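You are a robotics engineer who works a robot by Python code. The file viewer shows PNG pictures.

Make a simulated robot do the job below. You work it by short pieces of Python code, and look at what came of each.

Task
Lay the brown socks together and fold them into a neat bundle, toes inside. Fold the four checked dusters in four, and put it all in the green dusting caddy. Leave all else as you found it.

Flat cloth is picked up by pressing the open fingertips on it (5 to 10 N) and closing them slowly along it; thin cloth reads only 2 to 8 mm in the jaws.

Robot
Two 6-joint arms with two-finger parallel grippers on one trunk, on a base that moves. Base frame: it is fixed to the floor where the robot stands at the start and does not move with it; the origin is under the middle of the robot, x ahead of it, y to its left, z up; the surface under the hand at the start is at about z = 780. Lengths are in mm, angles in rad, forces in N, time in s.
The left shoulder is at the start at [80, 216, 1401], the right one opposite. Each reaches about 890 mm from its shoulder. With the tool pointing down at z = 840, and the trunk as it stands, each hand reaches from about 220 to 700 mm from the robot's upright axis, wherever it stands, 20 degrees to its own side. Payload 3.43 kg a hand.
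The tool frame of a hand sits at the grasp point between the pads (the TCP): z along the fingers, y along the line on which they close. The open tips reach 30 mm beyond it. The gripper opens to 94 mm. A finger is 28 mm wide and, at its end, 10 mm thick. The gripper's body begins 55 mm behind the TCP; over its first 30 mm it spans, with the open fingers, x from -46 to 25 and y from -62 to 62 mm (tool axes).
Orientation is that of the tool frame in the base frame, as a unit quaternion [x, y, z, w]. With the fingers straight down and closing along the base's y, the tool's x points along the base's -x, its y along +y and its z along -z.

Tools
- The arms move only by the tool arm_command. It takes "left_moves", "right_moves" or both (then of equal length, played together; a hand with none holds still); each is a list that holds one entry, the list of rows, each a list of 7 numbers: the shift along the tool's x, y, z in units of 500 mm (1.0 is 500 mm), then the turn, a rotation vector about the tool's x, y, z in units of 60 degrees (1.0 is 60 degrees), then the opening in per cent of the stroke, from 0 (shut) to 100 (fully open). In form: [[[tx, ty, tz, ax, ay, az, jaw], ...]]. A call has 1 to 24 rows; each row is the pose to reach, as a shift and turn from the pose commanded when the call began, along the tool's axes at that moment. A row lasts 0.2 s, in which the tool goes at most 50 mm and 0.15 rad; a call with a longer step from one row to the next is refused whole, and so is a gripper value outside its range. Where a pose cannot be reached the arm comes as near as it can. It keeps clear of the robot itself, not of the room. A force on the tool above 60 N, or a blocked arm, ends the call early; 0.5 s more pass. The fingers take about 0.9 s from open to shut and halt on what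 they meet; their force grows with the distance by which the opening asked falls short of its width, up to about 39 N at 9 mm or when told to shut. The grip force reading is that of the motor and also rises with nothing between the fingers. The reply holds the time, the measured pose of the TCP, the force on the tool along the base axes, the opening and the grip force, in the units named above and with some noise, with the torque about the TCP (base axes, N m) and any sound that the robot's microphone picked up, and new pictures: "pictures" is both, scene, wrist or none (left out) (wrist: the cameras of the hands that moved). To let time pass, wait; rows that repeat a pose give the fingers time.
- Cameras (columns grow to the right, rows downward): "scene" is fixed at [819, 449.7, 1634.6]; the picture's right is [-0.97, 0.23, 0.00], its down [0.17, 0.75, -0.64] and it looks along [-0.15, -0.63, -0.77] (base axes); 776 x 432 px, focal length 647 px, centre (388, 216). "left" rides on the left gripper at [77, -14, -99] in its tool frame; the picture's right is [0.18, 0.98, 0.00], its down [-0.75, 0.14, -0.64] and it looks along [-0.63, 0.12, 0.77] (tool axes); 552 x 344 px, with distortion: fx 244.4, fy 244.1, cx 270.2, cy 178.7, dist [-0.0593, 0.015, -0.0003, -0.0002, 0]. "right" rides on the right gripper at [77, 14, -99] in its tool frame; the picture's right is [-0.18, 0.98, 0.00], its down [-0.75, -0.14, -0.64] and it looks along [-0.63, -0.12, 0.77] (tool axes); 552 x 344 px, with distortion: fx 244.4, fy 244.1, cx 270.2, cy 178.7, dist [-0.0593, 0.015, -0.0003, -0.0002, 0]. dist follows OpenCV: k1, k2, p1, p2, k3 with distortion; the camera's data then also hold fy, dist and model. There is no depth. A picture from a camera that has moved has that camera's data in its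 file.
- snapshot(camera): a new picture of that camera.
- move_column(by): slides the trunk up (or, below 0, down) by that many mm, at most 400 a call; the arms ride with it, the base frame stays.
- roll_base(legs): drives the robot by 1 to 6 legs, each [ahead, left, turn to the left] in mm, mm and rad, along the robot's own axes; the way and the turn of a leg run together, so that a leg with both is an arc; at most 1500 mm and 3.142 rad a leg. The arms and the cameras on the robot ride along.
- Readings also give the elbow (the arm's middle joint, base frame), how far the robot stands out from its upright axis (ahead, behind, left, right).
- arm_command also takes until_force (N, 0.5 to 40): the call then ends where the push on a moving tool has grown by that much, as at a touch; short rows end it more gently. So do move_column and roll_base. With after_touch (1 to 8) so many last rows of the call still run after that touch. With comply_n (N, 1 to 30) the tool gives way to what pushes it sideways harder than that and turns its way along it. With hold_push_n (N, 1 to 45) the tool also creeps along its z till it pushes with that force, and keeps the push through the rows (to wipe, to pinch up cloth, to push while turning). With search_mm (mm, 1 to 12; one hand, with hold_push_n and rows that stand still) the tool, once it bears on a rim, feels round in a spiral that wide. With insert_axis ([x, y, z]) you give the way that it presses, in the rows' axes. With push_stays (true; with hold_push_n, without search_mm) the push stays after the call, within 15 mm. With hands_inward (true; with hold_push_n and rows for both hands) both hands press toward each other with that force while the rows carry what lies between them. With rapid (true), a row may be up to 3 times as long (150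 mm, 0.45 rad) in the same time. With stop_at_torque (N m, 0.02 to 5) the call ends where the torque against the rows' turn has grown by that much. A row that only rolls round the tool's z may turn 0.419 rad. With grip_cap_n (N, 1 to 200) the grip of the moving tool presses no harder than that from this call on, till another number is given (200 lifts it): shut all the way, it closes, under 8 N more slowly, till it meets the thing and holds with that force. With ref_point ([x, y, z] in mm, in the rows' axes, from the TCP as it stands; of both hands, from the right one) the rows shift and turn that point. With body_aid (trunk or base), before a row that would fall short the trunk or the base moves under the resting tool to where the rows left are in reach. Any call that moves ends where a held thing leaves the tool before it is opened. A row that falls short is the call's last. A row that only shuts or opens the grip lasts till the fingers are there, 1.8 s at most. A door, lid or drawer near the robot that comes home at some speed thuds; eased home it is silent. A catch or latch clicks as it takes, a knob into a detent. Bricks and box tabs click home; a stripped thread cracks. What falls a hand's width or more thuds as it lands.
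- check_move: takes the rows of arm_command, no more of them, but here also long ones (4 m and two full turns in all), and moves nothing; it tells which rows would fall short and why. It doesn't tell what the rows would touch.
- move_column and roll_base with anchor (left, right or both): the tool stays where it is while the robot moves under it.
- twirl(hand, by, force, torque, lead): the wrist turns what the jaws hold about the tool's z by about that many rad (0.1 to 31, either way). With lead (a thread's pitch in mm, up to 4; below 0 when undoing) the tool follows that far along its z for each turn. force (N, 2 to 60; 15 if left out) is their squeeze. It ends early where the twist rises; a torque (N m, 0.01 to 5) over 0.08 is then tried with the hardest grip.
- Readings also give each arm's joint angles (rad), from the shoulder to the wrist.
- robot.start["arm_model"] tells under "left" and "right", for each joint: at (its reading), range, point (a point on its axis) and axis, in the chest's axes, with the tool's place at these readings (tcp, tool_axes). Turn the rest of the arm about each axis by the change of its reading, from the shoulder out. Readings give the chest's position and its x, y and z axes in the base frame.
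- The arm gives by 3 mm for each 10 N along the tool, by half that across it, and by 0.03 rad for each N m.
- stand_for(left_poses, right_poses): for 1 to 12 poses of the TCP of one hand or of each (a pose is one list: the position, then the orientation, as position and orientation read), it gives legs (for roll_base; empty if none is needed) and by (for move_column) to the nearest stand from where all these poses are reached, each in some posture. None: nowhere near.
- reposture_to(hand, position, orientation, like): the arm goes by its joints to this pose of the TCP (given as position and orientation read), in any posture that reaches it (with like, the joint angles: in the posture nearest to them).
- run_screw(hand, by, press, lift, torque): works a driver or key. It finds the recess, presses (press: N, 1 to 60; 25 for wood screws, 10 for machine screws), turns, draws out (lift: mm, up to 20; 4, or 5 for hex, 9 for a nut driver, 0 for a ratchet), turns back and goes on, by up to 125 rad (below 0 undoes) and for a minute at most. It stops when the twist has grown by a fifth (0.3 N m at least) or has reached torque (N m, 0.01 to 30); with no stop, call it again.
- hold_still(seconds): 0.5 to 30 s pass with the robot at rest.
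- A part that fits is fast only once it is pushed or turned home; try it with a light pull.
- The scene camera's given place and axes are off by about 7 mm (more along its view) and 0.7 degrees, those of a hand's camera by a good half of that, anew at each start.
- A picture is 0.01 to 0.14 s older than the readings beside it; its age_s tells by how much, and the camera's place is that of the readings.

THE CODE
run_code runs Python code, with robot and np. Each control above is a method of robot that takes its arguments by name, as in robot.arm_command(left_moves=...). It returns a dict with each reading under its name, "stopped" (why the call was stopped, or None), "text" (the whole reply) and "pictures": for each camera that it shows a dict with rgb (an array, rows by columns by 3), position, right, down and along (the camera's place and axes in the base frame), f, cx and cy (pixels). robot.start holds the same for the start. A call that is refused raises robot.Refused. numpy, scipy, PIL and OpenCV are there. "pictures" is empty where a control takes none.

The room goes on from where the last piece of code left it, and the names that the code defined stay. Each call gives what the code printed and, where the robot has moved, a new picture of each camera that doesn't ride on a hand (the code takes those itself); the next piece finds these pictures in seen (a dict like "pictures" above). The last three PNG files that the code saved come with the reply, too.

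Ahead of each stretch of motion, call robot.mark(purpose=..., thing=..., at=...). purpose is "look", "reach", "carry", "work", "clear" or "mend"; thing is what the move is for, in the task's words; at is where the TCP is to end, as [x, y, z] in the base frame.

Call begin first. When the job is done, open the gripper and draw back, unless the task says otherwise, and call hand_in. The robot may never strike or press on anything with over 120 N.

Request:
begin()

```text
The code runs in /workdir/runs/start0.
time: 0.0
left_position: [448.2, 105.5, 915.8]
left_orientation: [-0.001, 1.0, 0.0, 0.0]
left_wrist_force: [0.0, 0.0, 0.0]
left_ft_torque: [0.0, 0.0, 0.0]
left_finger_gap: 93.8
left_gripper_force: 0.1
left_joint angles: [-0.29, 0.103, 0.0, 1.827, 0.0, -1.93, 0.291]
left_elbow: [151.0, 194.0, 1044.0]
right_position: [399.1, -317.3, 927.9]
right_orientation: [0.0, 1.0, 0.0, 0.0]
right_wrist_force: [0.0, 0.0, 0.0]
right_ft_torque: [0.0, 0.0, 0.0]
right_finger_gap: 93.8
right_gripper_force: 0.1
right_joint angles: [0.309, -0.021, 0.0, 2.011, 0.0, -1.99, -0.309]
right_elbow: [108.0, -225.0, 1037.0]
trunk travel left (down, up): [-732.0, 108.0]
robot x, y, heading: [-1.3, -0.6, -0.002]
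stands out: [500.0, 330.0, 300.0, 380.0]
chest position: [0.2, -0.1, 1400.4]
chest axes: [[1.0, 0.0, -0.0002], [0.0, 1.0, 0.0], [0.0002, 0.0, 1.0]]
at 0 s; pictures: scene
```

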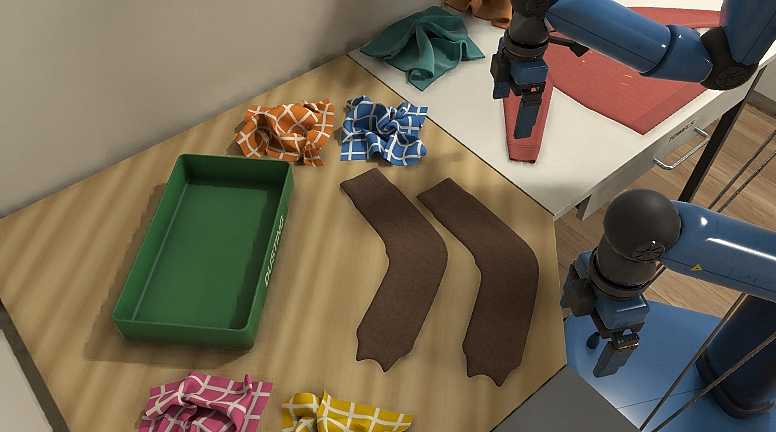

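```python
import cv2, json
from PIL import Image
print({k:(v if k!='pictures' else list(v)) for k,v in robot.start.items() if k!='text'})
P={}
for c in ['scene','left','right']:
    r=robot.snapshot(camera=c)
    P[c]=r['pictures'][c]
    print(c,{k:v for k,v in P[c].items() if k!='rgb'})
    im=P[c]['rgb']
    Image.fromarray(im).resize((im.shape[1]*2,im.shape[0]*2),Image.LANCZOS).save(c+'0.png')
```

```text
{'stopped': None, 'time': 0.0, 'left_position': [448.2, 105.5, 915.8], 'left_orientation': [-0.001, 1.0, 0.0, 0.0], 'left_wrist_force': [0.0, 0.0, 0.0], 'left_ft_torque': [0.0, 0.0, 0.0], 'left_finger_gap': 93.8, 'left_gripper_force': 0.1, 'left_joint angles': [-0.29, 0.103, 0.0, 1.827, 0.0, -1.93, 0.291], 'left_elbow': [151.0, 194.0, 1044.0], 'right_position': [399.1, -317.3, 927.9], 'right_orientation': [0.0, 1.0, 0.0, 0.0], 'right_wrist_force': [0.0, 0.0, 0.0], 'right_ft_torque': [0.0, 0.0, 0.0], 'right_finger_gap': 93.8, 'right_gripper_force': 0.1, 'right_joint angles': [0.309, -0.021, 0.0, 2.011, 0.0, -1.99, -0.309], 'right_elbow': [108.0, -225.0, 1037.0], 'trunk travel left (down, up)': [-732.0, 108.0], 'robot x, y, heading': [-1.3, -0.6, -0.002], 'stands out': [500.0, 330.0, 300.0, 380.0], 'chest position': [0.2, -0.1, 1400.4], 'chest axes': [[1.0, 0.0, -0.0002], [0.0, 1.0, 0.0], [0.0002, 0.0, 1.0]], 'pictures': ['scene', 'right', 'left'], 'arm_model': {'left': {'at': [-0.29042, 0.10263, 0.0, 1.82806, 0.00035, -1.93086, 0.29147], 'range': [[-1.8675, 1.8675], [-1.15192, 2.16421], [0.0, 0.0], [0.03491, 2.56563], [-2.86234, 2.86234], [-2.00713, 2.00713], [-3.00197, 3.00197]], 'point': [[79.7, 215.7, 102.1], [79.8, 215.7, 0.2], [90.5, 212.5, -107.9], [150.7, 194.5, -356.5], [254.3, 163.5, -355.3], [447.9, 105.7, -279.2], [447.9, 105.6, -349.2]], 'axis': [[-0.0002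, 0.0, 1.0], [-0.2863, -0.9581, 0.0], [0.0, 0.0, 0.0], [-0.2863, -0.9581, 0.0], [-0.8967, 0.268, -0.3524], [-0.2864, -0.9581, 0.0003], [0.0, 0.0003, 1.0]], 'slides': [False, False, False, False, False, False, False], 'tcp': [447.9, 105.6, -484.2], 'tool_axes': [[-1.0, -0.0009, 0.0], [-0.0009, 1.0, -0.0003], [0.0, -0.0003, -1.0]]}, 'right': {'at': [0.30857, -0.02042, 0.0, 2.01114, 0.0, -1.99037, -0.3084], 'range': [[-1.8675, 1.8675], [-1.15192, 2.16421], [0.0, 0.0], [0.03491, 2.56563], [-2.86234, 2.86234], [-2.00713, 2.00713], [-3.00197, 3.00197]], 'point': [[79.7, -215.6, 102.1], [79.8, -215.6, 0.2], [77.7, -214.9, -108.5], [108.0, -224.6, -362.9], [210.8, -257.3, -355.2], [398.7, -317.2, -267.1], [398.7, -317.2, -337.1]], 'axis': [[0.0002, 0.0, -1.0], [-0.3036, -0.9528, 0.0], [0.0, 0.0, 0.0], [-0.3036, -0.9528, 0.0], [0.8699, -0.2772, 0.4079], [-0.3036, -0.9528, -0.0001], [0.0006, -0.0001, -1.0]], 'slides': [False, False, False, False, False, False, False], 'tcp': [398.8, -317.2, -472.1], 'tool_axes': [[-1.0, 0.0, -0.0006], [0.0, 1.0, -0.0001], [0.0006, -0.0001, -1.0]]}}}
scene {'position': array([ 819. ,  449.7, 1634.6]), 'right': array([-0.9741,  0.2261,  0.    ]), 'down': array([ 0.173 ,  0.7451, -0.6441]), 'along': array([-0.1457, -0.6274, -0.765 ]), 'f': 647.1, 'cx': 388.0, 'cy': 216.0, 'age_s': 0.044}
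left {'position': array([ 372.1,   90.7, 1014.7]), 'right': array([-1.853e-01,  9.826e-01, -6.000e-04]), 'down': array([0.7532, 0.1424, 0.6422]), 'along': array([ 0.6311,  0.1186, -0.7666]), 'f': 244.4, 'cx': 270.2, 'cy': 178.7, 'fy': 244.1, 'dist': array([-0.0593,  0.015 , -0.0003, -0.0002,  0.    ]), 'model': 'radial', 'age_s': 0.029}
right {'position': array([ 322.1, -302.2, 1028.5]), 'right': array([ 1.839e-01,  9.829e-01, -1.000e-04]), 'down': array([ 0.7531, -0.1408,  0.6426]), 'along': array([ 0.6316, -0.1184, -0.7662]), 'f': 244.4, 'cx': 270.2, 'cy': 178.7, 'fy': 244.1, 'dist': array([-0.0593,  0.015 , -0.0003, -0.0002,  0.    ]), 'model': 'radial', 'age_s': 0.048}
at 0 s; pictures: scene0.png, left0.png, right0.png
```

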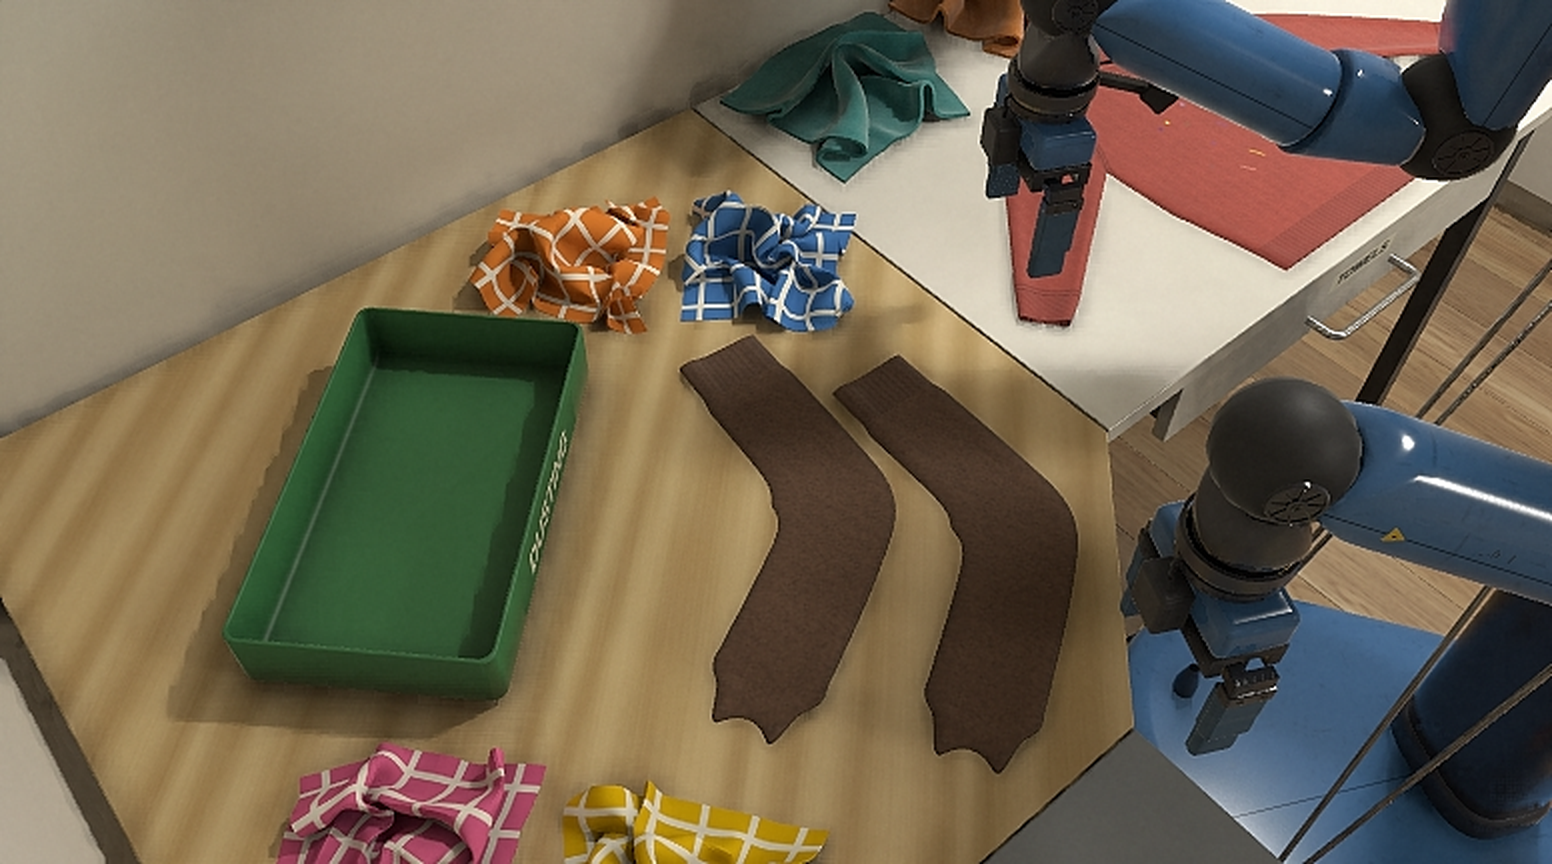

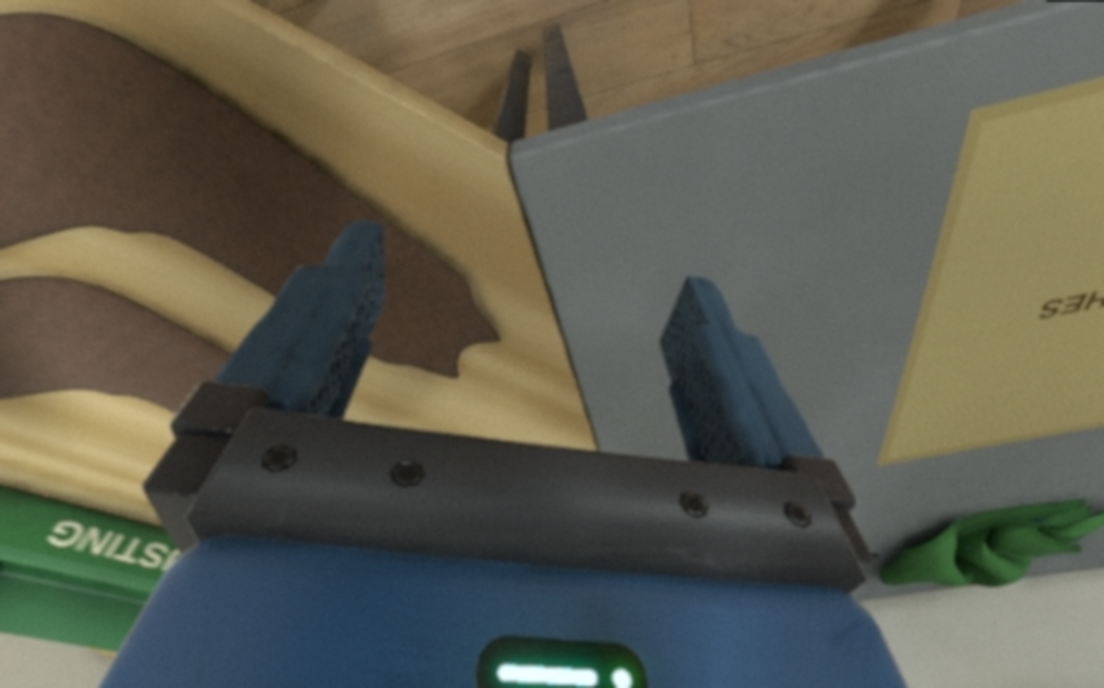

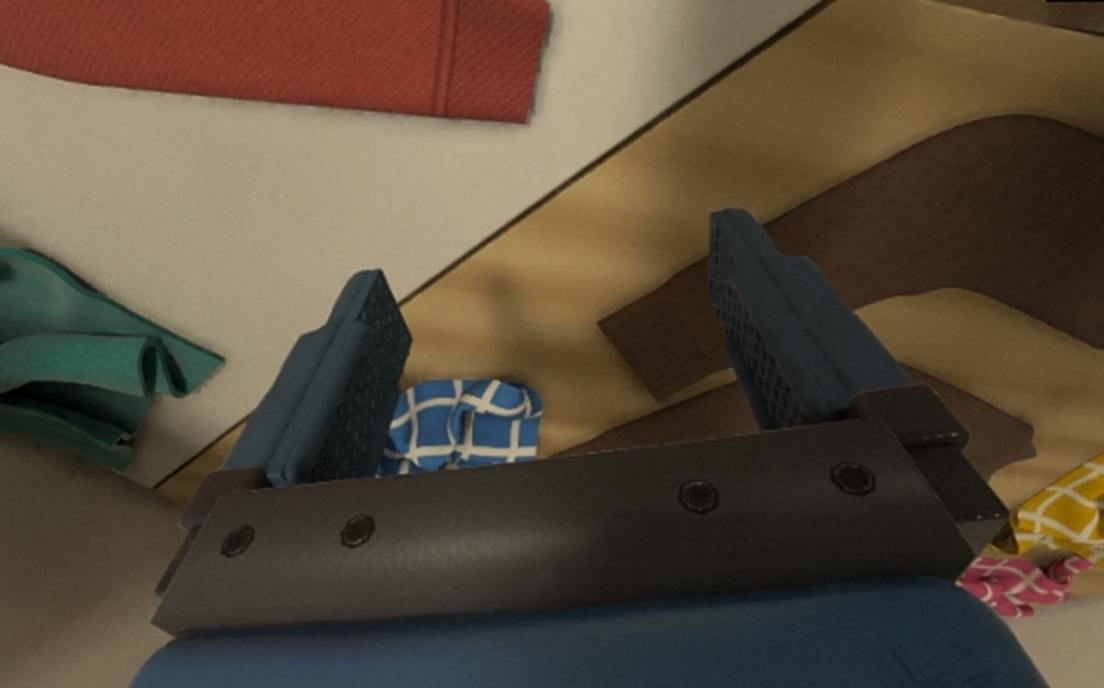

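```python
from scipy.spatial.transform import Rotation as Rot, Slerp
from PIL import ImageDraw
def proj(p,X):
    X=np.asarray(X,float); d=X-p['position']
    x=d@p['right']; y=d@p['down']; z=d@p['along']
    z=np.where(z<1,1e-3,z)
    x=x/z;y=y/z
    if 'dist' in p:
        k1,k2,p1,p2,k3=p['dist']; r2=x*x+y*y
        s=1+k1*r2+k2*r2*r2+k3*r2**3
        x,y=x*s+2*p1*x*y+p2*(r2+2*x*x), y*s+p1*(r2+2*y*y)+2*p2*x*y
    return np.stack([p['cx']+p['f']*x,p['cy']+p.get('fy',p['f'])*y],-1)
def ray(p,u,v):
    if 'dist' in p:
        K=np.array([[p['f'],0,p['cx']],[0,p['fy'],p['cy']],[0,0,1]])
        x,y=cv2.undistortPoints(np.array([[[u,v]]],float),K,np.array(p['dist']))[0,0]
    else: x=(u-p['cx'])/p['f'];y=(v-p['cy'])/p['f']
    d=p['along']+x*p['right']+y*p['down']
    return d/np.linalg.norm(d)
def bp(p,u,v,z=780):
    d=ray(p,u,v); t=(z-p['position'][2])/d[2]
    return p['position']+t*d
def tri(obs):
    A=np.zeros((3,3));b=np.zeros(3)
    for p,u,v in obs:
        d=ray(p,u,v);M=np.eye(3)-np.outer(d,d);A+=M;b+=M@p['position']
    X=np.linalg.solve(A,b)
    return X,[np.linalg.norm(np.cross(X-p['position'],ray(p,u,v))) for p,u,v in obs]
def top(p,xr=(300,1250),yr=(-750,450),z=780,s=1.2,grid=50,name=None,pts=None,gain=1.0):
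    # up = +x, left = +y
    xs=np.arange(xr[1],xr[0],-1/s); ys=np.arange(yr[1],yr[0],-1/s)
    Y,X=np.meshgrid(ys,xs)
    uv=proj(p,np.stack([X,Y,np.full_like(X,z)],-1)).astype(np.float32)
    im=cv2.remap(p['rgb'],uv[...,0],uv[...,1],cv2.INTER_CUBIC)
    if gain!=1: im=np.clip(im.astype(float)*gain,0,255).astype(np.uint8)
    I=Image.fromarray(im); d=ImageDraw.Draw(I,'RGBA')
    if grid:
        for x in range(int(np.ceil(xr[0]/grid))*grid,xr[1]+1,grid):
            r=(xr[1]-x)*s; d.line([(0,r),(I.width,r)],fill=(0,255,255,70)); d.text((2,r-11),str(x),fill=(255,255,255,255))
        for y in range(int(np.ceil(yr[0]/grid))*grid,yr[1]+1,grid):
            c=(yr[1]-y)*s; d.line([(c,0),(c,I.height)],fill=(0,255,255,70)); d.text((c+2,2),str(y),fill=(255,255,255,255))
    if pts is not None:
        for q in pts:
            c=(yr[1]-q[1])*s;r=(xr[1]-q[0])*s
            d.ellipse([c-4,r-4,c+4,r+4],outline=(255,0,0,255),width=2)
    if name: I.save(name)
    return I
top(P['scene'],name='top.png')
top(P['left'],xr=(250,900),yr=(-400,600),name='topl.png',s=1)
top(P['right'],xr=(250,900),yr=(-700,400),name='topr.png',s=1)
```

```text
at 0 s; pictures: top.png, topl.png, topr.png
```

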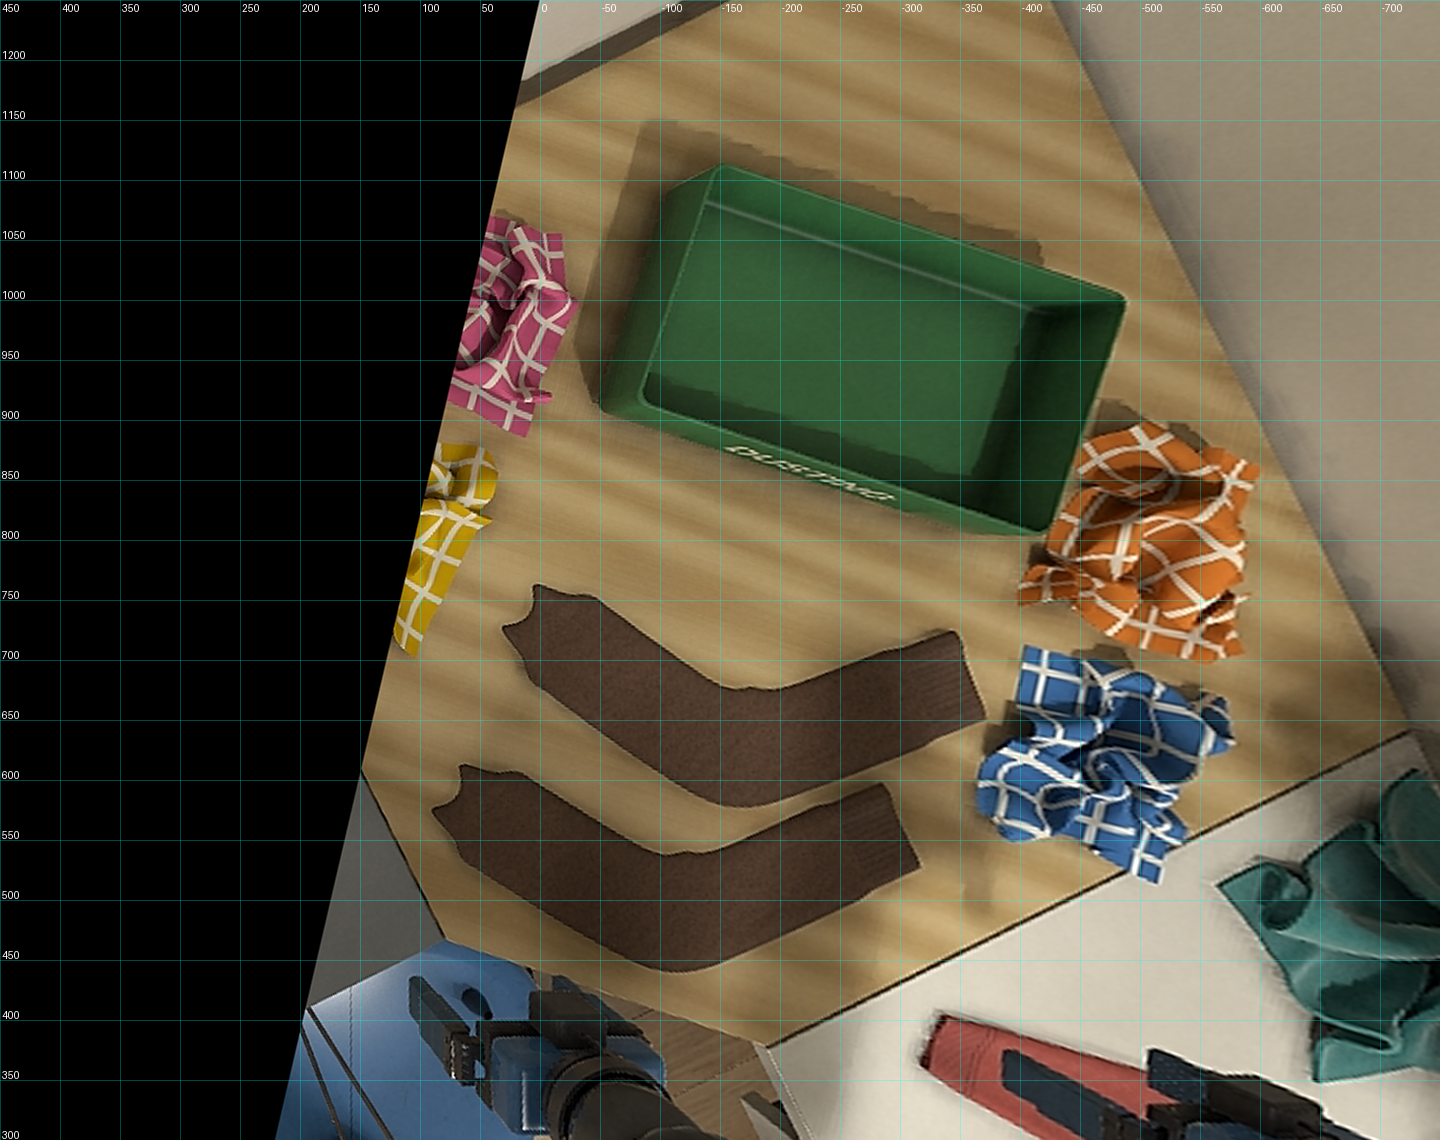

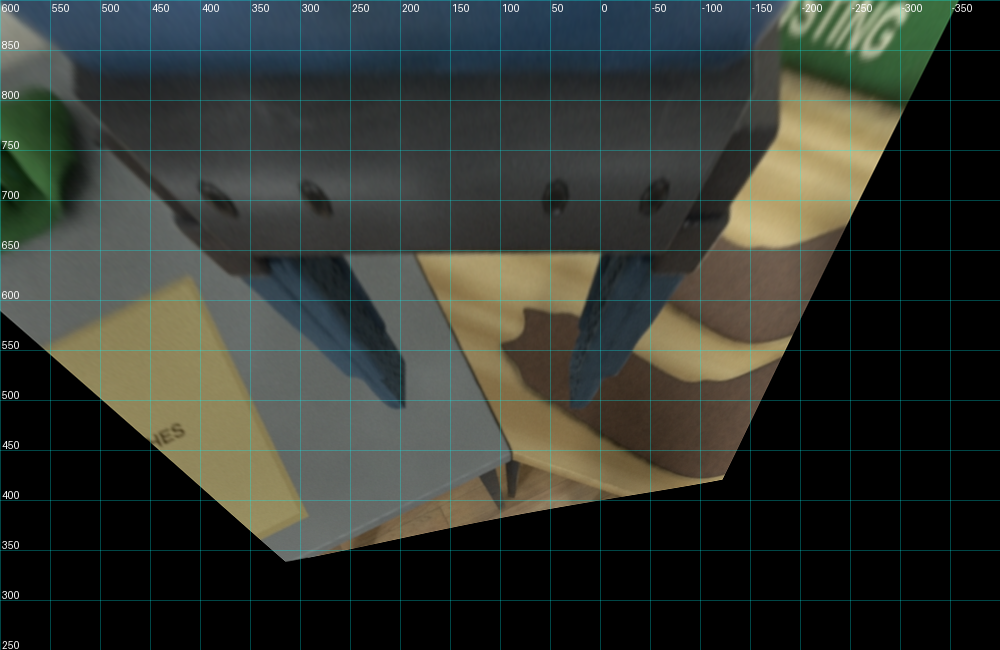

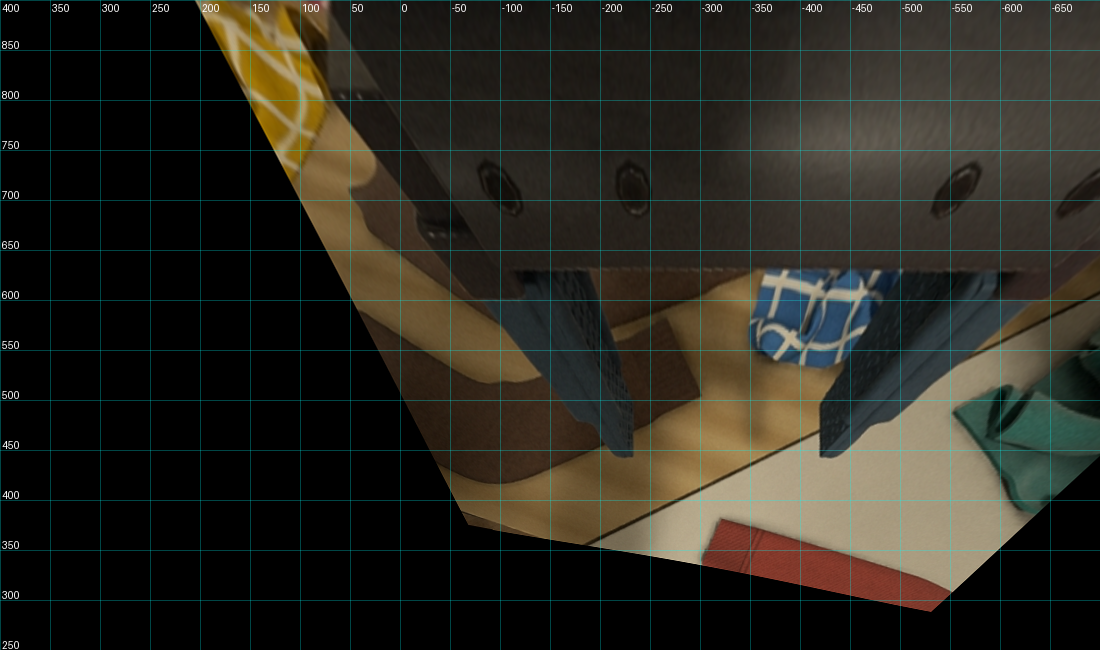

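```python
def avg(cam,n=6):
    ps=[robot.snapshot(camera=cam)['pictures'][cam] for i in range(n)]
    p=dict(ps[-1]); p['rgb']=np.mean([q['rgb'].astype(float) for q in ps],0).astype(np.uint8); return p
def crop(p,u0,u1,v0,v1,s=6,name=None,step=20,gain=1.0,pts=None):
    im=p['rgb'][v0:v1,u0:u1]
    if gain!=1: im=np.clip(im.astype(float)*gain,0,255).astype(np.uint8)
    I=Image.fromarray(im).resize(((u1-u0)*s,(v1-v0)*s),Image.BICUBIC); d=ImageDraw.Draw(I,'RGBA')
    if step:
        for u in range((u0//step+1)*step,u1,step):
            c=(u-u0+.5)*s; d.line([(c,0),(c,I.height)],fill=(0,255,255,60)); d.text((c+2,2),str(u),fill=(255,255,255,255))
        for v in range((v0//step+1)*step,v1,step):
            c=(v-v0+.5)*s; d.line([(0,c),(I.width,c)],fill=(0,255,255,60)); d.text((2,c+2),str(v),fill=(255,255,255,255))
    if pts is not None:
        for q in pts:
            c=(q[0]-u0+.5)*s;r=(q[1]-v0+.5)*s
            d.ellipse([c-4,r-4,c+4,r+4],outline=(255,0,0,255),width=2)
    if name: I.save(name)
    return I
S0=avg('scene')
def tips(pos,q,gap):
    R=Rot.from_quat(q).as_matrix(); out=[]
    for sy in(-1,1):
        for x in(-14,14):
            for t in (0,10):
                out.append(np.array(pos)+R@np.array([x,sy*(gap/2+t),30]))
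    return np.array(out)
T=np.vstack([tips(robot.start[h+'_position'],robot.start[h+'_orientation'],93.8) for h in('left','right')])
uv=proj(S0,T)
crop(S0,470,776,150,432,s=4,name='a.png',pts=uv,gain=1.4)
crop(S0,440,660,0,200,s=5,name='b.png',pts=uv,gain=1.2)
crop(S0,220,450,75,185,s=7,name='c.png',step=0)
for z in (0,150,250,300,350): print(z,bp(S0,565,310,z),bp(S0,640,303,z),bp(S0,720,318,z),bp(S0,700,380,z))
```

```text
0 [  82.17497455 -420.97970577    0.        ] [-144.15166359 -393.27440053    0.        ] [-3.47161834e+02 -2.93439937e+02  2.27373675e-13] [-187.42568761 -130.62451513    0.        ]
150 [ 149.79014268 -341.08128667  150.        ] [ -55.76750261 -315.91837454  150.        ] [-240.14832919 -225.24527728  150.        ] [-95.07046117 -77.37070547 150.        ]
250 [ 194.86692143 -287.81567393  250.        ] [   3.15527138 -264.34769055  250.        ] [-168.80599259 -179.7821709   250.        ] [-33.50031021 -41.8681657  250.        ]
300 [ 217.4053108  -261.18286756  300.        ] [  32.61665837 -238.56234855  300.        ] [-133.13482429 -157.05061771  300.        ] [ -2.71523473 -24.11689581 300.        ]
350 [ 239.94370018 -234.5500612   350.        ] [  62.07804536 -212.77700656  350.        ] [ -97.46365599 -134.31906452  350.        ] [ 28.06984075  -6.36562592 350.        ]
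at 0 s; pictures: a.png, b.png, c.png
```

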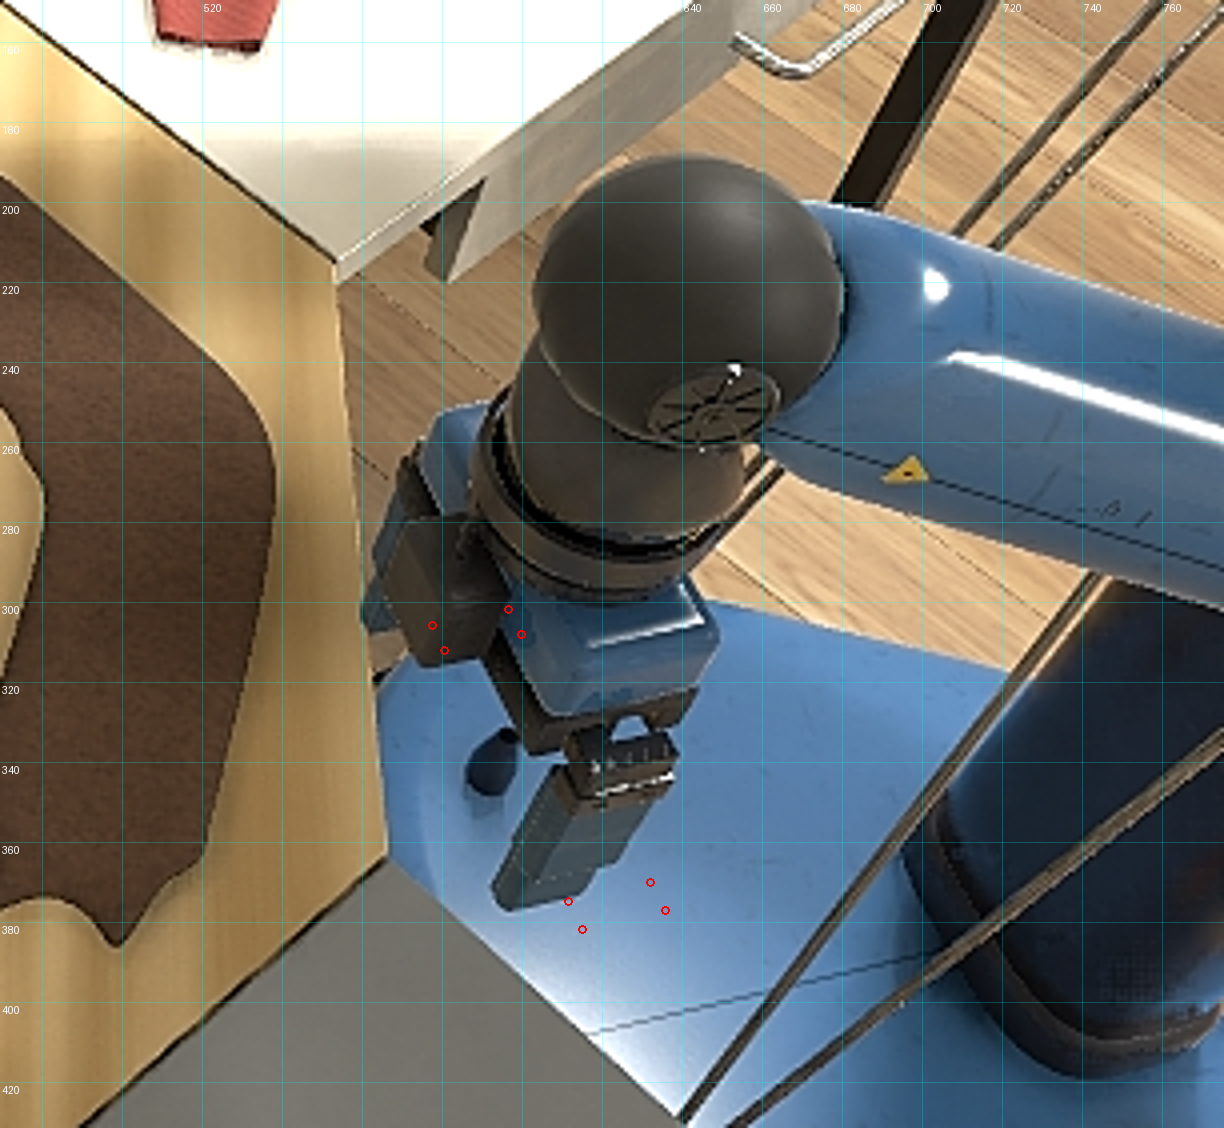

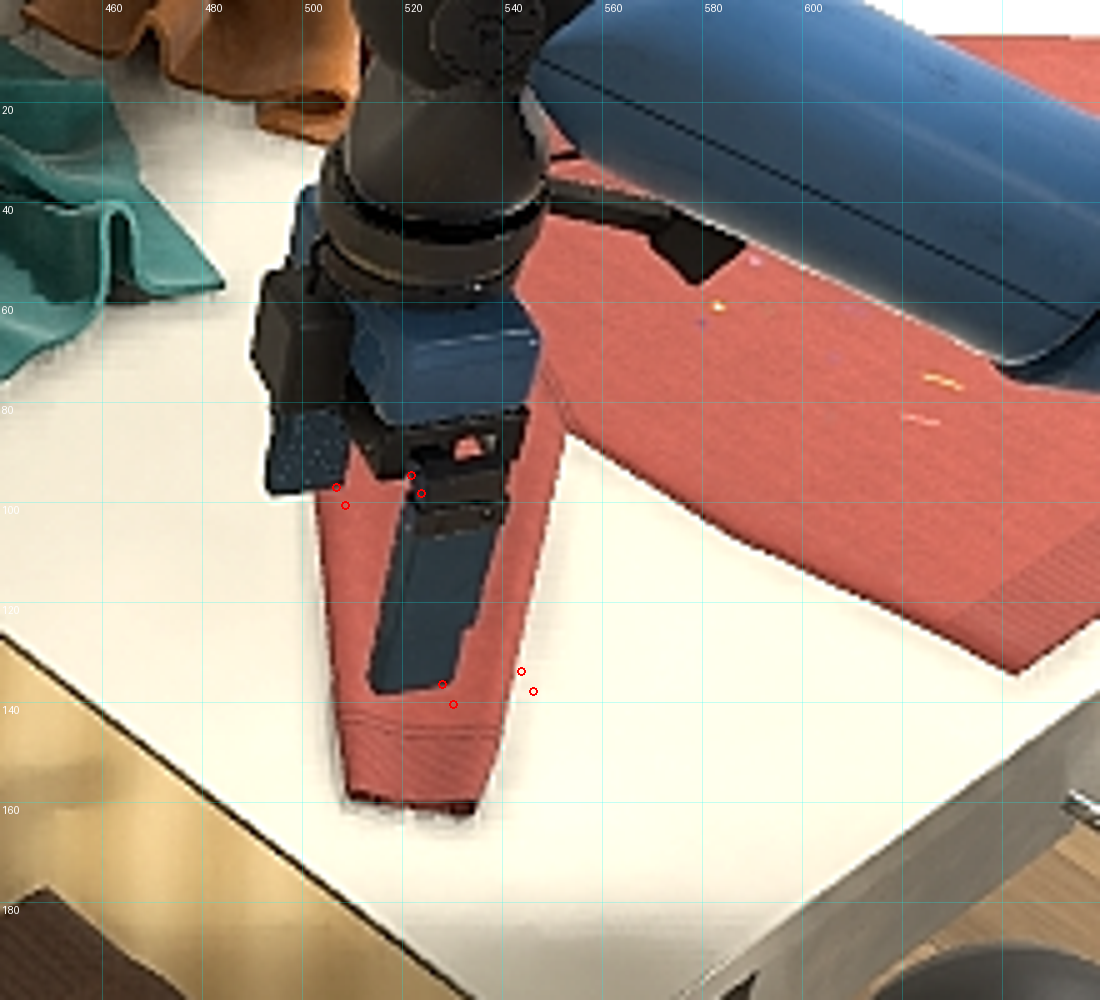

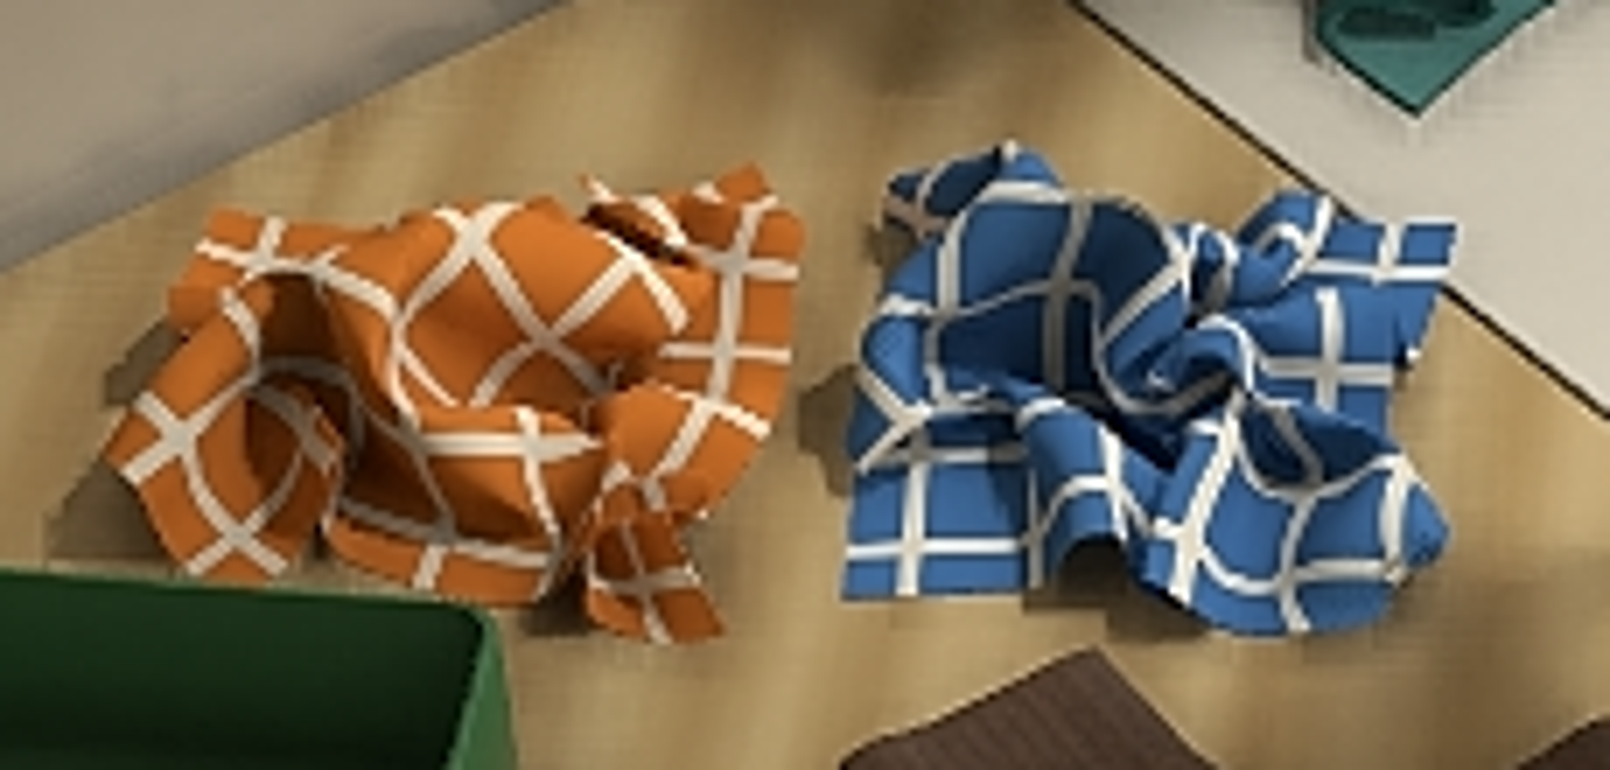

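```python
L0=avg('left');R0=avg('right')
crop(L0,140,400,50,240,s=5,name='a.png',pts=proj(L0,T[:8]),gain=1.3)
crop(R0,90,552,0,260,s=3,name='b.png',pts=proj(R0,T[8:]),gain=1.7)
crop(S0,320,590,150,400,s=5,name='c.png',gain=1.2)
```

```text
at 0 s; pictures: a.png, b.png, c.png
```

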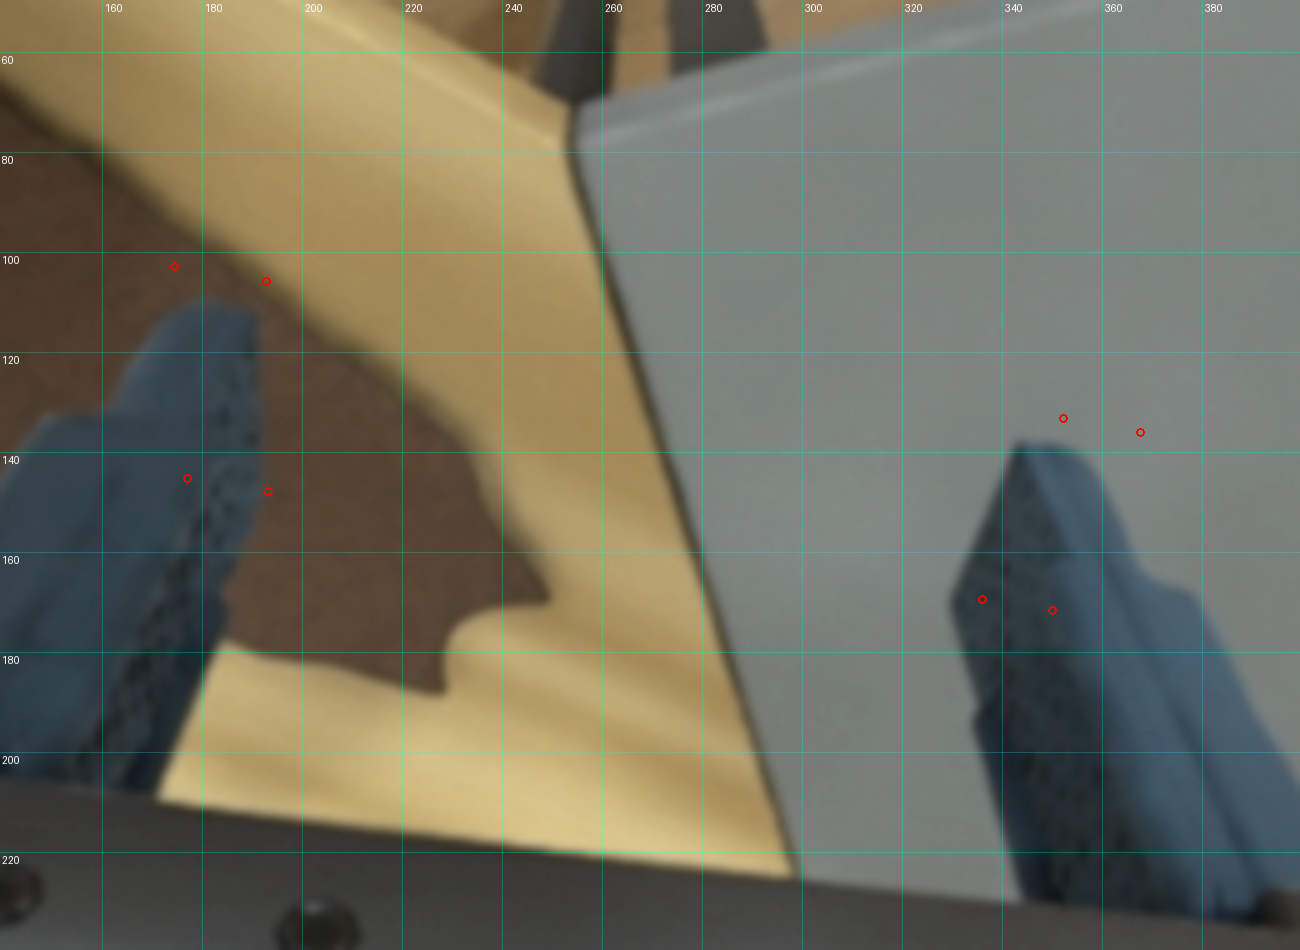

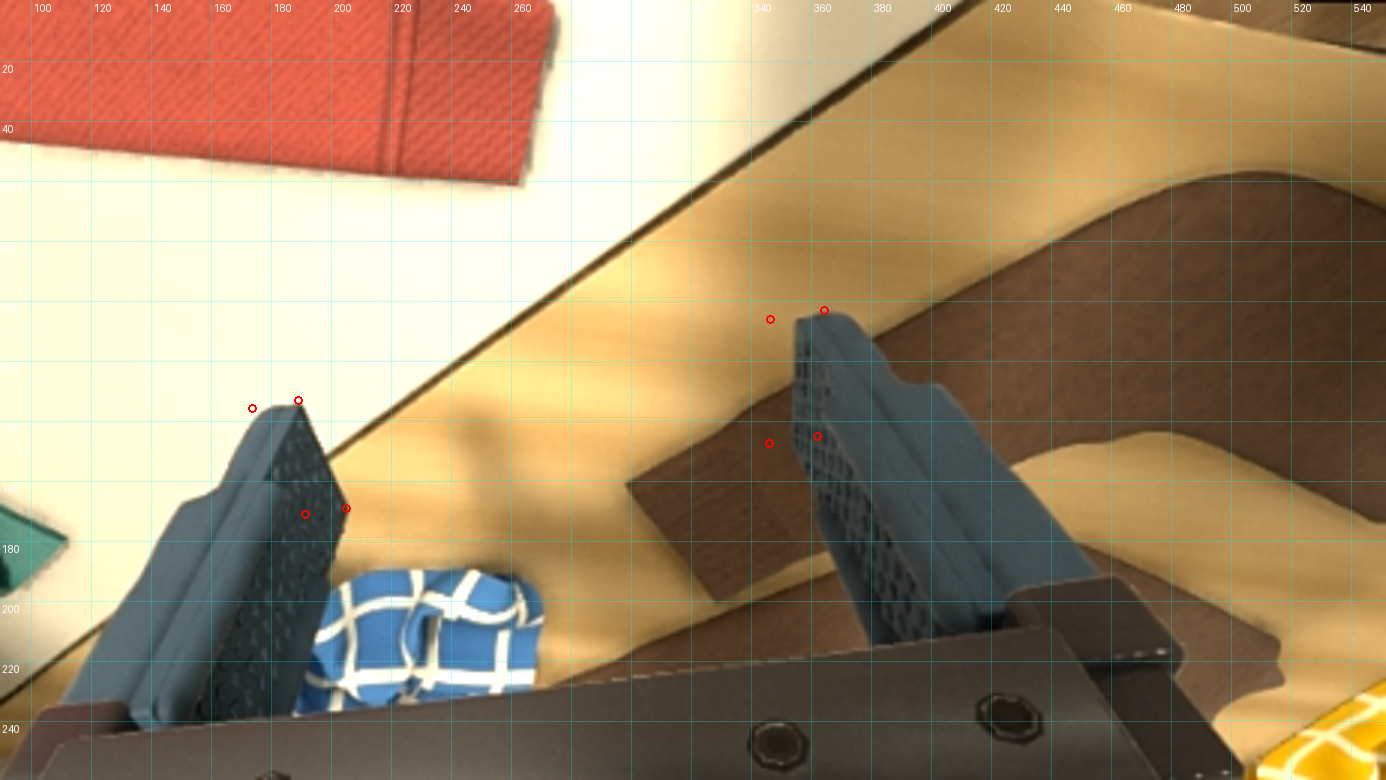

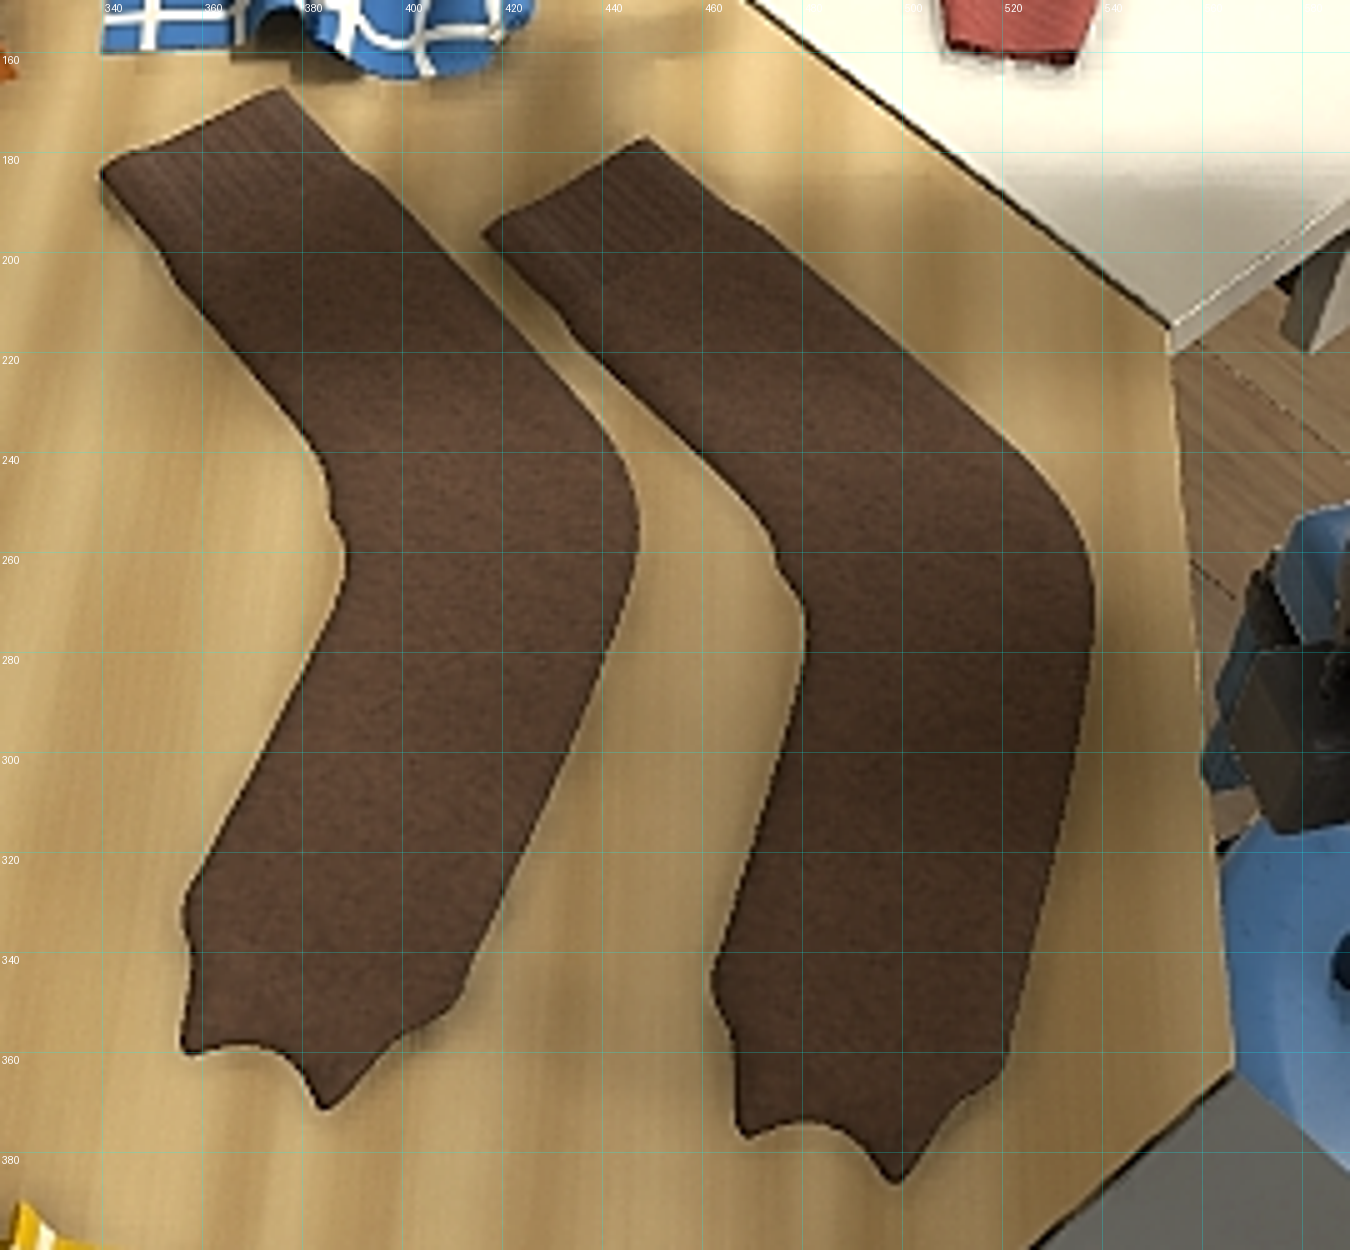

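```python
from scipy.optimize import least_squares
def adj(p,d):
    # d: shift and turn in the camera's own axes
    M=np.stack([p['right'],p['down'],p['along']],1)
    U,_,Vt=np.linalg.svd(M);M=U@Vt
    q=dict(p); q['position']=p['position']+M@d[:3]
    M2=M@Rot.from_rotvec(d[3:]).as_matrix()
    q['right'],q['down'],q['along']=M2.T
    return q
st=robot.start
def tp(h,x,y,z=30): return np.array(st[h+'_position'])+Rot.from_quat(st[h+'_orientation']).apply([x,y,z])
g=46.9
known=[('left',tp('left',14,-g),(191.3,112.1),1.5),('left',tp('left',14,g),(343.1,137.7),1.5),('left',tp('left',-14,g),(329.5,169.5),1.5),('left',tp('left',-14,-g),(192.5,148),4),
('right',tp('right',14,-g),(189.8,134.5),1.5),('right',tp('right',-14,-g),(205.8,169.5),1.5),('right',tp('right',14,g),(354.8,106.2),1.5),('right',tp('right',-14,g),(353.5,143),4),
('scene',tp('left',-14,g+7),(597,377),1.5),('scene',tp('left',14,g+7),(615.7,373.2),1.5),('scene',tp('left',-14,g),(592.5,371.5),1.5),
('scene',tp('right',-14,-g),(492.9,98.3),1),('scene',tp('right',14,-g),(508.5,96.9),1),('scene',tp('right',-14,g+7),(514.1,138.1),1.5),('scene',tp('right',14,g+7),(529.9,136.1),1.5)]
feat=[((498.5,386.1),'left',(249.7,169.7),3,2),((468.5,376.7),'left',(228.5,188.5),3,2),((566.1,363.5),'left',(253.5,79.1),0,1),
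((449.1,177.1),'right',(298.2,160.5),3,2),((415.9,196.1),'right',(328.2,200.2),3,2),((384.5,371.1),'right',(516.5,212.8),3,2),((356.7,360.1),'right',(517.5,227.2),3,2),
((484.5,56.9),'right',(112.2,179.5),3,4),((509.1,158.5),'right',(263.2,61.2),6,4)]
C0={'scene':S0,'left':L0,'right':R0}
def res(x):
    D={'scene':x[:6],'left':x[6:12],'right':x[12:18]}; zt=x[18]
    C={k:adj(C0[k],D[k]) for k in D}; r=[]
    for c,X,uv,s in known: r+=list((proj(C[c],X)-uv)/s)
    for i,(a,c,b,dz,sz) in enumerate(feat):
        X=x[19+3*i:22+3*i]
        r+=list((proj(C['scene'],X)-a)/0.8)+list((proj(C[c],X)-b)/1.0)+[(X[2]-zt-dz)/sz]
    r+=list(x[:3]/[7,7,10])+list(x[3:6]/0.012)
    for o in(6,12): r+=list(x[o:o+3]/4)+list(x[o+3:o+6]/0.007)
    r.append((zt-780)/3)
    return np.array(r)
x0=np.r_[np.zeros(18),780,np.concatenate([bp(S0,*f[0]) for f in feat])]
o=least_squares(res,x0,x_scale='jac')
np.set_printoptions(precision=3,suppress=True,linewidth=150)
print(o.x[:19].round(4)); print(o.fun.round(1)); print(o.x[19:].reshape(-1,3))
DC={'scene':o.x[:6],'left':o.x[6:12],'right':o.x[12:18]}
def cam(c,n=4): return adj(avg(c,n),DC[c])
S=adj(S0,DC['scene'])
top(S,name='top.png',xr=(300,1150),yr=(-650,250),s=1.5,z=782)
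def quat(yaw=0,tilt=0,tdir=None):
    # fingers down, turned by yaw about z; tilt: fingertips lean toward azimuth tdir (default: yaw)
    R=Rot.from_euler('z',yaw,degrees=True)*Rot.from_quat([0,1,0,0])
    if tilt:
        a=np.radians(yaw if tdir is None else tdir)
        R=Rot.from_rotvec(np.radians(tilt)*np.array([np.sin(a),-np.cos(a),0]))*R
    return R
print(quat(0,30).apply([0,0,1]))
for nm,h,pos,t in [('sockfar_toe','left',(700,0,810),0),('sockfar_cuff','right',(670,-320,810),0),('caddy','right',(920,-240,830),0),('caddy','right',(920,-240,830),35),('pink','left',(950,40,810),0),('pink','left',(950,40,810),40),('orange','right',(800,-480,810),0),('orange','right',(800,-480,810),30)]:
    r=robot.stand_for(**{h+'_poses':[list(pos)+list(quat(-15,t).as_quat())]})
    print(nm,t,r['text'] if r else r)
```

```text
[ 15.751   3.714  18.061  -0.007   0.013  -0.021   2.571  -1.879  -6.815  -0.008   0.003  -0.002  -2.54   -0.939  -4.086  -0.01   -0.008   0.04
 787.288]
[-0.  -1.3  0.6 -0.9 -0.3  0.8 -0.2  0.4  3.7  1.2  4.   0.6 -4.6 -1.6 -1.2  0.2 -2.3  1.8 -0.7  1.3 -0.8  2.   2.8 -3.7  2.5 -4.3  1.  -2.7  1.2
 -2.9  0.2 -0.4  0.3  0.4 -0.8  0.2 -0.6  0.5  0.5 -1.   0.9  0.4 -0.7  0.6 -0.3 -0.8 -3.9  2.6 -0.7 -3.5 -2.8 -4.4  3.4 -3.3 -1.8 -1.5 -2.1  3.1
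 -0.3 -4.4  3.9  3.5 -5.   4.7  3.  -4.8 14.5 -4.8 -0.5 24.   1.2 -0.8  0.3  0.8 -3.   2.3  0.5  1.8 -0.6  1.1 -1.7  0.6 -0.5 -1.7 -1.2  0.4 -0.3
 -0.6 -0.2 -1.  -1.4 -1.1  5.8  2.4]
[[ 549.582  102.717  788.7  ]
 [ 585.779   80.392  788.334]
 [ 443.539   90.565  787.013]
 [ 504.672 -301.463  783.324]
 [ 577.099 -267.664  786.787]
 [ 698.614   42.519  781.577]
 [ 730.198   33.314  796.33 ]
 [ 410.031 -452.819  886.227]
 [ 381.871 -319.844  781.409]]
[ 0.5    0.    -0.866]
sockfar_toe 0 legs: [[75.0, 0.0, 0.0], [0.0, 0.0, -0.524]]
by: -100.0
sockfar_cuff 0 legs: [[75.0, 0.0, 0.0]]
by: -200.0
caddy 0 legs: None
by: None
caddy 35 legs: [[75.0, 0.0, 0.0], [0.0, 0.0, 0.524]]
by: -400.0
pink 0 legs: None
by: None
pink 40 legs: [[75.0, 0.0, 0.0], [0.0, 0.0, -1.047]]
by: -300.0
orange 0 legs: [[75.0, 0.0, 0.0], [0.0, 0.0, 0.524]]
by: -300.0
orange 30 legs: [[75.0, 0.0, 0.0], [0.0, 0.0, 0.524]]
by: -400.0
at 0 s; pictures: scene, top.png
```

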